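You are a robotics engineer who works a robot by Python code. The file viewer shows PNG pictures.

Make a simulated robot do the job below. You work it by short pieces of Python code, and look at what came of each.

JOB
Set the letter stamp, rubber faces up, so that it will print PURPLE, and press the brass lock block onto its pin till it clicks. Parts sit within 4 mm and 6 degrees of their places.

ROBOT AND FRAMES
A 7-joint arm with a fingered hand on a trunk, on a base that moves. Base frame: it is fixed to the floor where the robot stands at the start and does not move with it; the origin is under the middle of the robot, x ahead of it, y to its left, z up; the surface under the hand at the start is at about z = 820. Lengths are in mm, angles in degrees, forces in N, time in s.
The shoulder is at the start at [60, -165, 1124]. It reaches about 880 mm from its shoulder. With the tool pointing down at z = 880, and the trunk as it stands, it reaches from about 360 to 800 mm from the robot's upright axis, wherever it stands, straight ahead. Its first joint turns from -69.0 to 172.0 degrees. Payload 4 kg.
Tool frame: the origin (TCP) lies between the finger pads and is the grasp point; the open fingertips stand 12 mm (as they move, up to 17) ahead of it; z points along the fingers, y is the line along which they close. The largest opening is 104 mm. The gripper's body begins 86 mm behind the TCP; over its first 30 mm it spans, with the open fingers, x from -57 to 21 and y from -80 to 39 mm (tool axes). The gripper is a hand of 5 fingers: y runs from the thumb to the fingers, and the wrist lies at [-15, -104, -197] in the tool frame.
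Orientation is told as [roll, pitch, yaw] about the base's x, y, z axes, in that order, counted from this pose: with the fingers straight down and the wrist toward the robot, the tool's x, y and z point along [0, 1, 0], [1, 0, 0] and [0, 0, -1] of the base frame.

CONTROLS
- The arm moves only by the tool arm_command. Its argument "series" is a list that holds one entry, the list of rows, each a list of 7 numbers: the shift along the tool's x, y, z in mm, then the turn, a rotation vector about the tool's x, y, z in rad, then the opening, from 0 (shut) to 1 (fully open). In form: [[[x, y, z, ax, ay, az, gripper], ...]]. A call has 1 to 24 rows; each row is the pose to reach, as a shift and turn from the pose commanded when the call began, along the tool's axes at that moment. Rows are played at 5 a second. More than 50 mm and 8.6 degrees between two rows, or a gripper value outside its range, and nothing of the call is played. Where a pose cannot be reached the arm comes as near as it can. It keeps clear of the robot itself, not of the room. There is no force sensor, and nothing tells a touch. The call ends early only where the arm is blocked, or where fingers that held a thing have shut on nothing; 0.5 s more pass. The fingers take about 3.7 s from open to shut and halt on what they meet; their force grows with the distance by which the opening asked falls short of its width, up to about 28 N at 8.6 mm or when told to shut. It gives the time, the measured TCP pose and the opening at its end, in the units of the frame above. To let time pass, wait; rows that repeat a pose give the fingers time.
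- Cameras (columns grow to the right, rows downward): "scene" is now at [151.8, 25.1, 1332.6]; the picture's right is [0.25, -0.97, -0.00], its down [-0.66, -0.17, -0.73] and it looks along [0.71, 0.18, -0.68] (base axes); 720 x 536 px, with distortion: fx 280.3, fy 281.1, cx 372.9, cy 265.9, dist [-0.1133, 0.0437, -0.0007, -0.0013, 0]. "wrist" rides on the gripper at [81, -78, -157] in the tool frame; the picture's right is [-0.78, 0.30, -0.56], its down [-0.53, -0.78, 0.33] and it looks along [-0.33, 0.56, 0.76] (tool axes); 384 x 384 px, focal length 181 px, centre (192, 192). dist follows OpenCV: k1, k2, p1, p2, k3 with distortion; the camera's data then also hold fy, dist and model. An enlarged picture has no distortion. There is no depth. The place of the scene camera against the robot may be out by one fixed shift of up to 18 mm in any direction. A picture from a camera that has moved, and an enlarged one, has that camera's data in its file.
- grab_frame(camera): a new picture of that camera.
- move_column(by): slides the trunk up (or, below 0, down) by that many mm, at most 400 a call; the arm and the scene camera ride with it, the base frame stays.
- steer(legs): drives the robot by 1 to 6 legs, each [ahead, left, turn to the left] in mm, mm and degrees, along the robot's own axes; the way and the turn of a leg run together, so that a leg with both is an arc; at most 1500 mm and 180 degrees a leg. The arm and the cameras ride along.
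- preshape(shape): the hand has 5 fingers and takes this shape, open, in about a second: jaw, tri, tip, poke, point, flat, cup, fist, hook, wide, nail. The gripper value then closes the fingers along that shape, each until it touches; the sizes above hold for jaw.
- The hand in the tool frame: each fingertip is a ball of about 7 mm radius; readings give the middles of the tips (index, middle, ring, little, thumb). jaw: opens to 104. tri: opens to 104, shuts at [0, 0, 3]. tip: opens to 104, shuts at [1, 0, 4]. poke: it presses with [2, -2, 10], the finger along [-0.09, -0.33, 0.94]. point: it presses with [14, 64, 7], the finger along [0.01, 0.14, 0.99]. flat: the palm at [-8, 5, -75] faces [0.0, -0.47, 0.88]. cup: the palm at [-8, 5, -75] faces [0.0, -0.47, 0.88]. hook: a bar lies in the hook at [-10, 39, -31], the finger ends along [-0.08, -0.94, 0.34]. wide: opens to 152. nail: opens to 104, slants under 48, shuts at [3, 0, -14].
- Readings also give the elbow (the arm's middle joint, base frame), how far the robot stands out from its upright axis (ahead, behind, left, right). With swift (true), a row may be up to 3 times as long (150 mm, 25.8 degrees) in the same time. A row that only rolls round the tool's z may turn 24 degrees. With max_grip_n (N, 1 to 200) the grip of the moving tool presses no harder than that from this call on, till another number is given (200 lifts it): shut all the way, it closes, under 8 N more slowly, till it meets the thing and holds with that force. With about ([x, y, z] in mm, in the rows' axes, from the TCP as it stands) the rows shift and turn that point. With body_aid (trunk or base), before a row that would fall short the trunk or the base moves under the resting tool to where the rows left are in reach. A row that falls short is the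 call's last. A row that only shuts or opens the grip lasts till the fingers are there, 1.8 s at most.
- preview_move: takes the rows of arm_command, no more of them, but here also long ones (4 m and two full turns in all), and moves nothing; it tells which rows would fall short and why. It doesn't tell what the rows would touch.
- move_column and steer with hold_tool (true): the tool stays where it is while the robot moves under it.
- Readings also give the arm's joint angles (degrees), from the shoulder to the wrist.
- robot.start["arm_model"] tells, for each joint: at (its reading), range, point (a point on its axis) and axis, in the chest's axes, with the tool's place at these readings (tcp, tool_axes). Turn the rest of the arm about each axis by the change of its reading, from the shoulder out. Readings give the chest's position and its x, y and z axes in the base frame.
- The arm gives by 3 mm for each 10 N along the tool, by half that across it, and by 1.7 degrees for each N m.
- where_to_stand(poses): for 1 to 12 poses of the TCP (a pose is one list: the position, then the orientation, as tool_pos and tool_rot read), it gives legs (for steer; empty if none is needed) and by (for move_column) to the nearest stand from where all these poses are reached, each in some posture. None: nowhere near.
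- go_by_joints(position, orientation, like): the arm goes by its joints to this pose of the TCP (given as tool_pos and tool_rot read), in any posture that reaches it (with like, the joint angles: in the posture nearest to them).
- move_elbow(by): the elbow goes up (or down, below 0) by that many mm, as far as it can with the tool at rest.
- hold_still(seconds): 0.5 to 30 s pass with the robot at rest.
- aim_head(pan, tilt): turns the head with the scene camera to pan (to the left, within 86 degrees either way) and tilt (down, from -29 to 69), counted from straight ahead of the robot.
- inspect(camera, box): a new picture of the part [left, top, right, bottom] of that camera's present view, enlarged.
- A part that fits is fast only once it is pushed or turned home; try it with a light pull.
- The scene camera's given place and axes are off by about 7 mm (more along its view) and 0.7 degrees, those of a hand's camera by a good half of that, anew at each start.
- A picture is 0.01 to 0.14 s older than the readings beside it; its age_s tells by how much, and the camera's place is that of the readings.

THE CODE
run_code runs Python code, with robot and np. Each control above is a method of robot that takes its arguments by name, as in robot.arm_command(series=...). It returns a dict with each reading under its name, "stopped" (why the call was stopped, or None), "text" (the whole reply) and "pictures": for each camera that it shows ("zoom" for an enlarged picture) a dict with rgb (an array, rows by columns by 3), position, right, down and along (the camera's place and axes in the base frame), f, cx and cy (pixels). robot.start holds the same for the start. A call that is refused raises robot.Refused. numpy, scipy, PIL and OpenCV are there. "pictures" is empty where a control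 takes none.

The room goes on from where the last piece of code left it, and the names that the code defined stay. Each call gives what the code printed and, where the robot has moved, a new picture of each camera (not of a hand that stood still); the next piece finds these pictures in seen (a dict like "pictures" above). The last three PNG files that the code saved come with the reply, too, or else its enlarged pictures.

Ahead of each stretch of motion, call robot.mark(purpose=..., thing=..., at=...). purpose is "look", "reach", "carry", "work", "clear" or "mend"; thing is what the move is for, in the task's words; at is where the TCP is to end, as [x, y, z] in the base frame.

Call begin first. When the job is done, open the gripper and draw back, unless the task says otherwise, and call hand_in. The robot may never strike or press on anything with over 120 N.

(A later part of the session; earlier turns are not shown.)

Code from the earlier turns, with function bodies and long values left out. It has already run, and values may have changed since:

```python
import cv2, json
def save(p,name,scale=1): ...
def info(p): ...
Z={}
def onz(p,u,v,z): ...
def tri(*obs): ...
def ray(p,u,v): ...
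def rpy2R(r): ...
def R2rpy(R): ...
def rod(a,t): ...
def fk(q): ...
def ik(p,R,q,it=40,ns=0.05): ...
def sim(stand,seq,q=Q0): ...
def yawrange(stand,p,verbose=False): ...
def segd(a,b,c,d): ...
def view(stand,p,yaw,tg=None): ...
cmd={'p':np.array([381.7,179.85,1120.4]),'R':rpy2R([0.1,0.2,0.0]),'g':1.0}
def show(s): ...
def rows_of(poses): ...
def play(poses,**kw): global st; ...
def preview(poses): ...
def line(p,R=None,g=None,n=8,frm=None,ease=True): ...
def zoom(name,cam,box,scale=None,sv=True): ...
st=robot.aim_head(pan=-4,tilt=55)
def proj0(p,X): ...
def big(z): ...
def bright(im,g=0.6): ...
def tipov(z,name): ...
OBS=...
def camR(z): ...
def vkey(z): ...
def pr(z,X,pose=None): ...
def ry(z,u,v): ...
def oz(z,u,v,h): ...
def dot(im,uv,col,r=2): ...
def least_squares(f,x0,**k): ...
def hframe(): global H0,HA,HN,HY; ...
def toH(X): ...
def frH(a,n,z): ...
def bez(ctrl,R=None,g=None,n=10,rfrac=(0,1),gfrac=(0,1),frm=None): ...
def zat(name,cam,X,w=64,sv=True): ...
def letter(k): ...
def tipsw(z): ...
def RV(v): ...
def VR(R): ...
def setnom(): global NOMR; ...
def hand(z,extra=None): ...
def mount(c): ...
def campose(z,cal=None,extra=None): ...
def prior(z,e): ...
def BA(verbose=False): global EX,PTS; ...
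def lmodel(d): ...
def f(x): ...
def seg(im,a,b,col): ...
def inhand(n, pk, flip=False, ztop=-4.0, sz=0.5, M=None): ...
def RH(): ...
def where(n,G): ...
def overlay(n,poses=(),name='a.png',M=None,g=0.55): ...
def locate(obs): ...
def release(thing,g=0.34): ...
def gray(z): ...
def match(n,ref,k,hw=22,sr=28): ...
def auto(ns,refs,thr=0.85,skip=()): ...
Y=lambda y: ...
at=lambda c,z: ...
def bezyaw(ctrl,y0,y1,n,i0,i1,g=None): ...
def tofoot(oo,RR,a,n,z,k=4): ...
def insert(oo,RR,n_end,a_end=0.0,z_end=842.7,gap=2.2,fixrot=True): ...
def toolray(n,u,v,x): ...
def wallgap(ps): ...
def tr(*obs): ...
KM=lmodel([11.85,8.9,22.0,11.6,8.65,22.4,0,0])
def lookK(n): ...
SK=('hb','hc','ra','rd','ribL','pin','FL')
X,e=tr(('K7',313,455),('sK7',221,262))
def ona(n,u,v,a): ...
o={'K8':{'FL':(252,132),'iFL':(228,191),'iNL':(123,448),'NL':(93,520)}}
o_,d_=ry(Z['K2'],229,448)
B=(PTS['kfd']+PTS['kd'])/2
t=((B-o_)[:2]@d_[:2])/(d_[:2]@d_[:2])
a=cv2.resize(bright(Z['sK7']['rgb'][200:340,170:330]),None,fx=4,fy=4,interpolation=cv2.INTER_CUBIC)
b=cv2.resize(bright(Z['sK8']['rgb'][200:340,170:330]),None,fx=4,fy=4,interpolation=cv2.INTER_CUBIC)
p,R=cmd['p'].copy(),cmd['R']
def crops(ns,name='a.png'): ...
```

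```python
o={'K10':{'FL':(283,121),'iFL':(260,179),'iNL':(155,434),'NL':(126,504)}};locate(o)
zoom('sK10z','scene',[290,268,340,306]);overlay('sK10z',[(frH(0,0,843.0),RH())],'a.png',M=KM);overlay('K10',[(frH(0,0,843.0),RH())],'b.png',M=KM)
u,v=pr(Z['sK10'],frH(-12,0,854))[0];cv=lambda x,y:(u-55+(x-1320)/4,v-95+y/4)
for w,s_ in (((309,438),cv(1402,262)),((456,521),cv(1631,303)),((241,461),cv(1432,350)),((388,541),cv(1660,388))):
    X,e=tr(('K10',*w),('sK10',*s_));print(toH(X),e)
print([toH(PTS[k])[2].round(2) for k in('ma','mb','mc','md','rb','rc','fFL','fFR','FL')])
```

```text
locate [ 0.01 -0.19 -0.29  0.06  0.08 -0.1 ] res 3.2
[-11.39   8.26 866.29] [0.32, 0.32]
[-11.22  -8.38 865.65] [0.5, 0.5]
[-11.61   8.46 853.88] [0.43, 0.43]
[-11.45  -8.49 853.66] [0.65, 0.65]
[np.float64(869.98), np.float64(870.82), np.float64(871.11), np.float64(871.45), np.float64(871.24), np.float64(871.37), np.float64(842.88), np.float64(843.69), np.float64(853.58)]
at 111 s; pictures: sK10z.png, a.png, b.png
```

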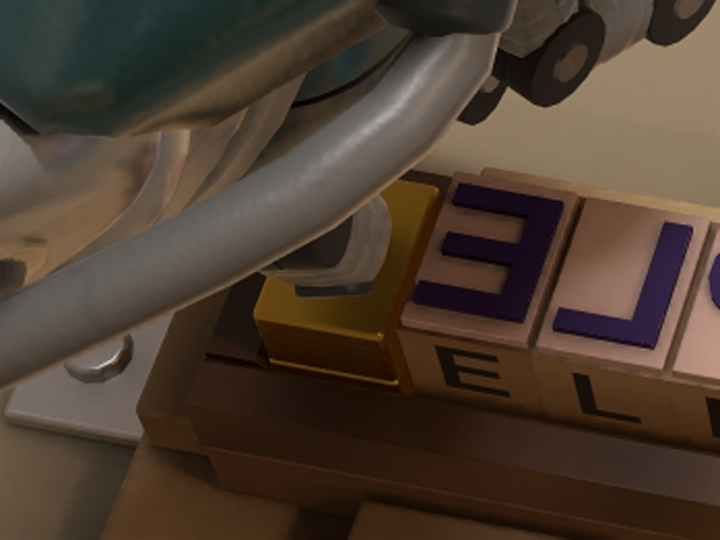

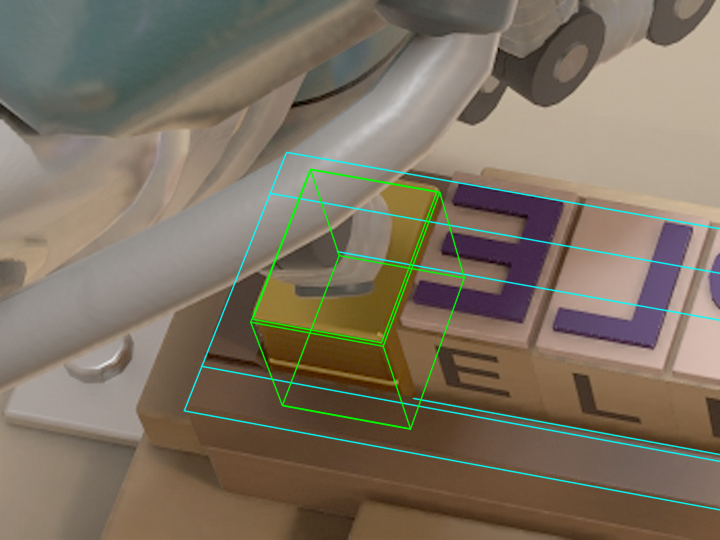

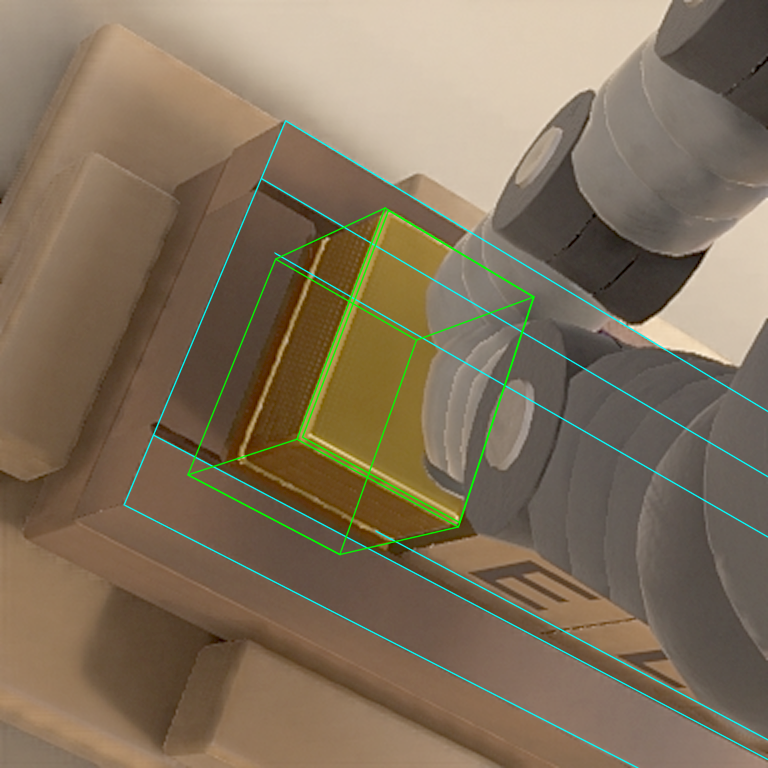

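```python
robot.mark(purpose='work',thing='brass lock block',at=frH(0,0,868).tolist())
p,R=cmd['p'].copy(),cmd['R'];g=0.31
play([(p,R,g),(at(p,876),R,g),(at(p,869),R,g),(at(p,864.8),R,g),(at(p,864.8),R,0),(at(p,864.8),R,0)],max_grip_n=4)
zat('K11','wrist',frH(0,0,858),64);zat('sK11','scene',frH(0,-30,860),110,sv=False)
assert 16<st['grip_width']<27
play([(at(p,866.3),R,0),(at(p,867.8),R,0)])
zat('K12','wrist',frH(0,0,858),64);zat('sK12','scene',frH(0,-30,860),110,sv=False)
save(np.vstack([bright(Z[n]['rgb'][150:520]) for n in('sK11','sK12')]),'a.png',1.6)
```

```text
t 114.3 pos [464.1, 257.5, 865.2] rot [-0.4, -0.5, 11.1] grip 16.6 stopped None
   cmd [462.31 256.66 864.8 ] [-0.61 -0.28 10.93] tips [0.3, 15.8, 5.2] [0.0, -19.8, 3.3] q [101.4, 7.1, -110.6, 118.5, -118.5, 92.0, -49.2] elbow [561.8, 3.2, 1181.0] chest [125.7, -9.1, 1122.6]
t 115.0 pos [462.5, 258.5, 867.1] rot [-0.4, -0.3, 11.1] grip 16.8 stopped None
   cmd [462.31 256.66 867.8 ] [-0.61 -0.28 10.93] tips [-0.3, 14.9, 4.2] [0.0, -19.8, 3.3] q [101.6, 7.2, -110.2, 118.6, -118.0, 92.0, -49.5] elbow [557.9, 4.5, 1186.7] chest [125.9, -9.0, 1122.5]
at 115 s; pictures: scene, wrist, K11.png, K12.png, a.png
```

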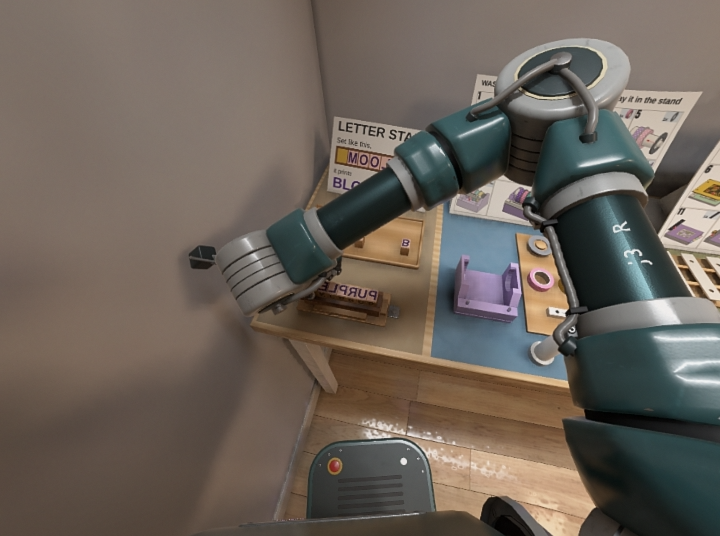

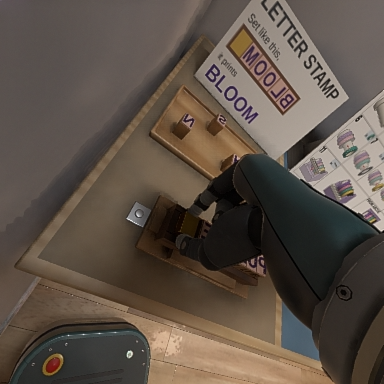

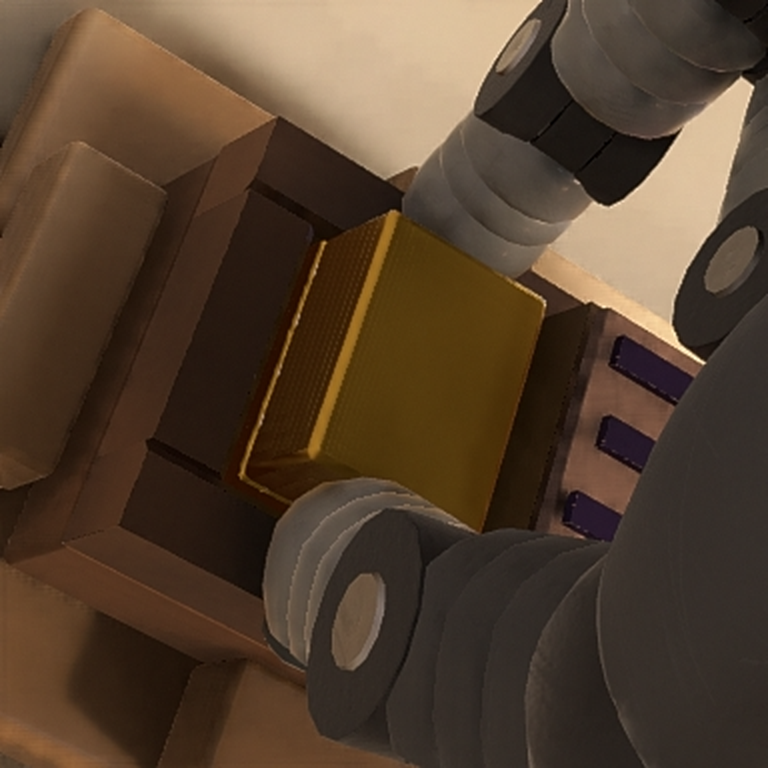

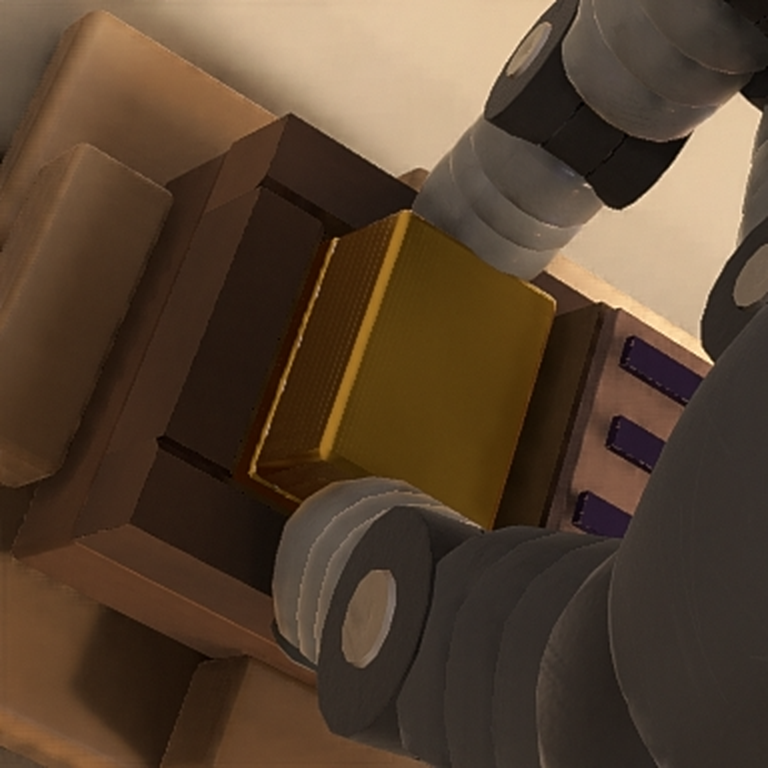

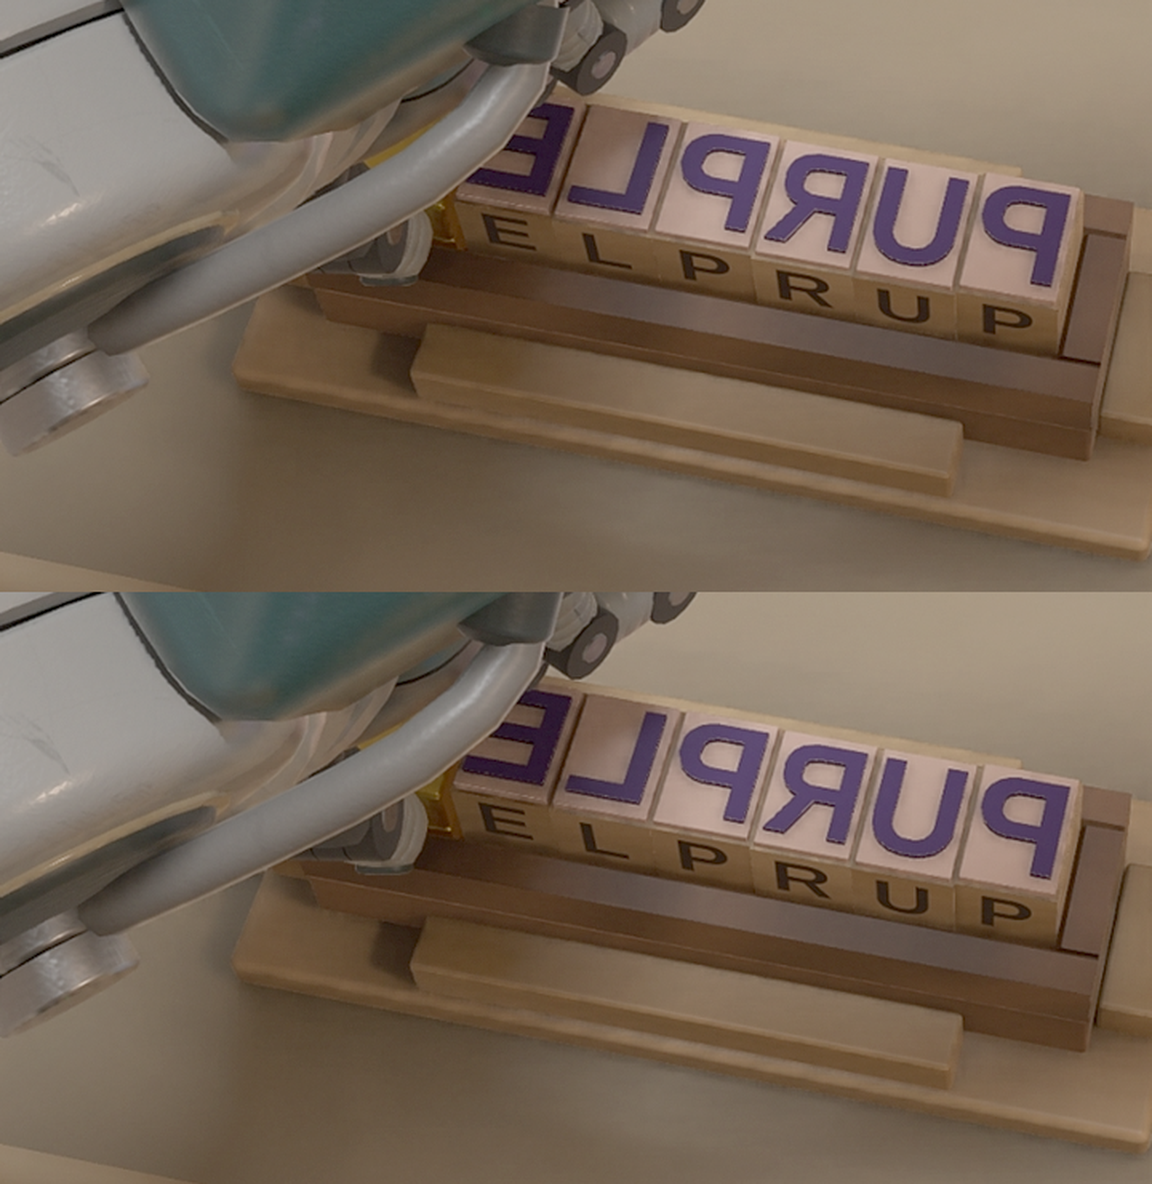

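```python
p,R=cmd['p'].copy(),cmd['R']
play([(at(p,866),R,0),(at(p,864.5),R,0)])
end=frH(60,-110,1000)
robot.mark(purpose='clear',thing='brass lock block',at=end.tolist())
ps=[(at(p,864.5),R,0.34),(at(p,870),R,0.36),(at(p,882),R,0.40),(at(p,896),R,0.45)]
ps+=bez([at(p,960),end],Y(12),0.9,n=9,frm=ps[-1])
play(ps,max_grip_n=200)
zat('fin','scene',frH(0,-55,855),110);zat('finw','wrist',frH(0,-55,860),130);zoom('fint','wrist',[60,60,240,240]);
```

```text
t 115.7 pos [462.8, 257.4, 865.6] rot [-0.4, -0.4, 11.1] grip 16.9 stopped None
   cmd [462.31 256.66 864.5 ] [-0.61 -0.28 10.93] tips [-0.3, 14.9, 4.2] [0.0, -19.8, 3.3] q [101.4, 7.0, -110.5, 118.4, -118.4, 91.9, -49.3] elbow [560.7, 5.6, 1181.6] chest [125.7, -9.1, 1122.6]
t 119.7 pos [545.1, 165.2, 999.5] rot [-0.1, 0.0, 12.1] grip 95.0 stopped None
   cmd [ 544.8   163.69 1000.  ] [ 0.  0. 12.] tips [0.2, 53.2, 4.0] [0.4, -54.3, 3.2] q [116.0, 34.2, -101.7, 127.4, -106.6, 90.8, -72.5] elbow [567.0, -160.9, 1246.5] chest [128.4, -10.1, 1122.5]
at 120 s; pictures: scene, wrist, fin.png, finw.png, fint.png
```

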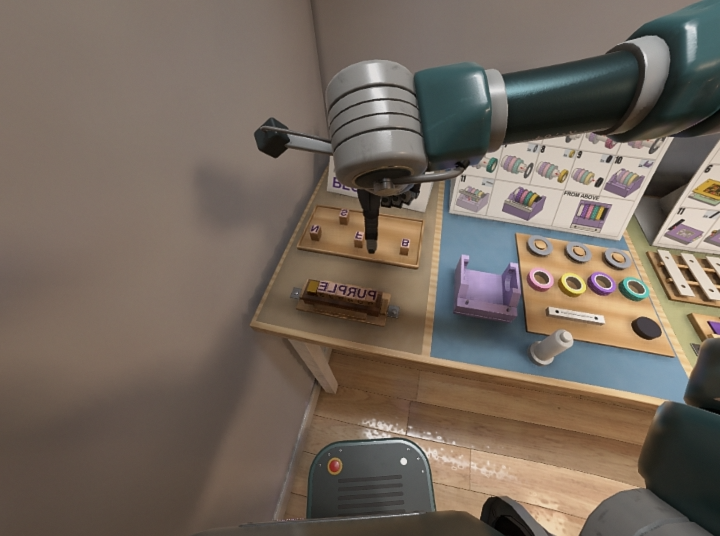

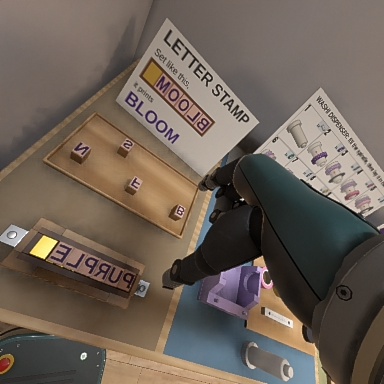

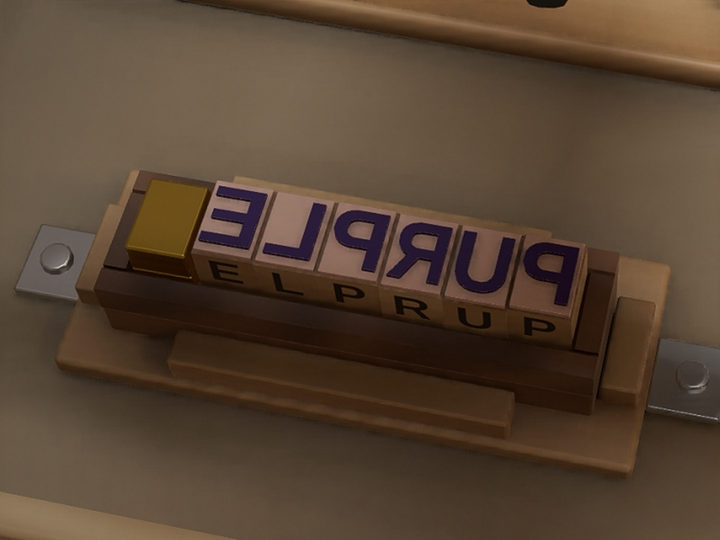

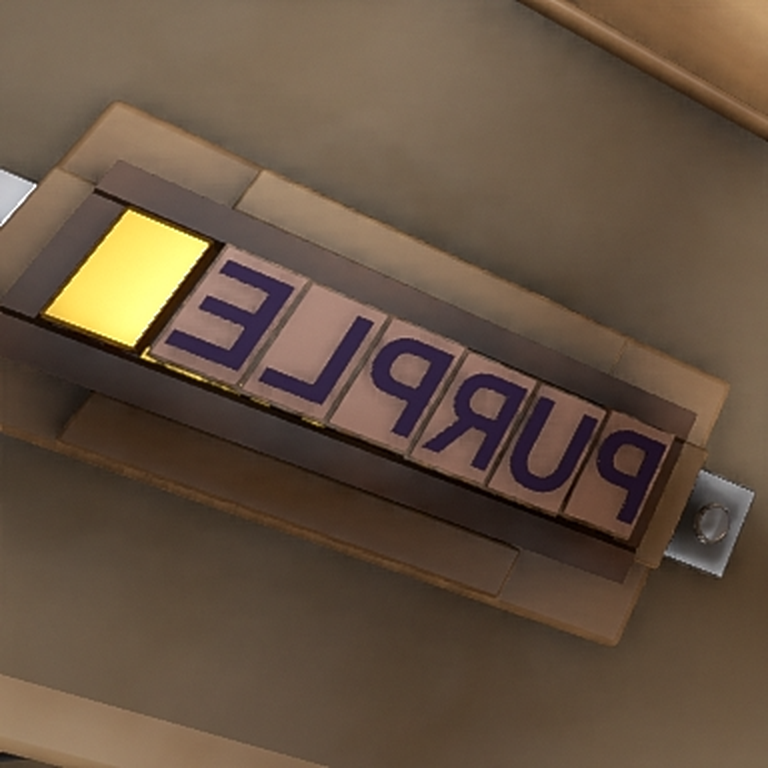

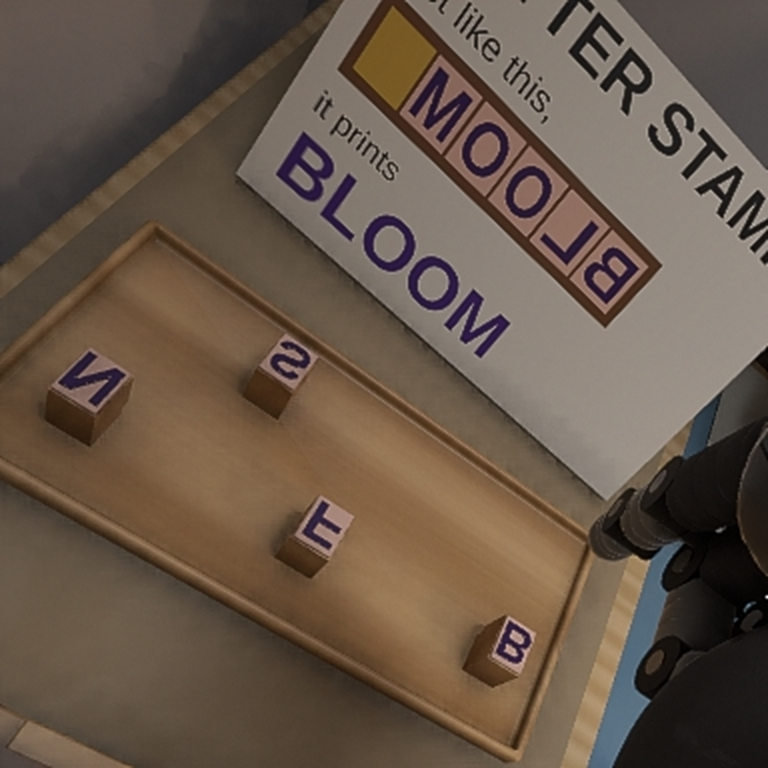

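```python
locate({'finw':{'FL':(119,159),'iFL':(96,188),'FR':(696,413),'NR':(625,582)}});locate({'fin':{'FL':(140,170),'NL':(94,287),'FR':(619,254),'NR':(595,379)}})
for k,w,s_ in [('brass a',(129,207),(151,178)),('brass b',(215,241),(208,187)),('brass c',(134,348),(184,257)),('brass d',(42,315),(126,247)),('E a',(229,245),(217,180)),('E d',(153,352),(194,247)),('L a',(314,281),(277,190)),('P a',(393,316),(338,202)),('R a',(469,349),(400,213)),('U a',(541,380),(463,224)),('P1 b',(674,437),(584,242))]:
    X,e=tr(('finw',*w),('fin',*s_));print(k,toH(X),e)
```

```text
locate [ 1.21 -1.14  0.58  0.04 -0.   -0.13] res 3.3
locate [ 0.07 -0.39  0.44 -0.01 -0.03 -0.06] res 1.3
brass a [ 11.04   8.4  865.9 ] [0.16, 0.16]
brass b [ 11.52  -8.62 865.75] [0.26, 0.26]
brass c [-11.65  -8.72 865.14] [0.06, 0.06]
brass d [-12.05   8.12 865.58] [0.0, 0.0]
E a [ 11.55 -11.8  870.35] [0.05, 0.05]
E d [-11.16 -12.45 871.11] [0.01, 0.01]
L a [ 11.57 -29.7  870.75] [0.18, 0.18]
P a [ 11.46 -47.53 870.22] [0.17, 0.17]
R a [ 11.45 -65.5  870.14] [0.13, 0.13]
U a [ 11.57 -83.5  869.79] [0.01, 0.01]
P1 b [  11.4  -118.08  871.95] [0.07, 0.07]
at 120 s; pictures: none, as the robot has not moved
```

Request:
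hand_in()

```text
Handed in.
```

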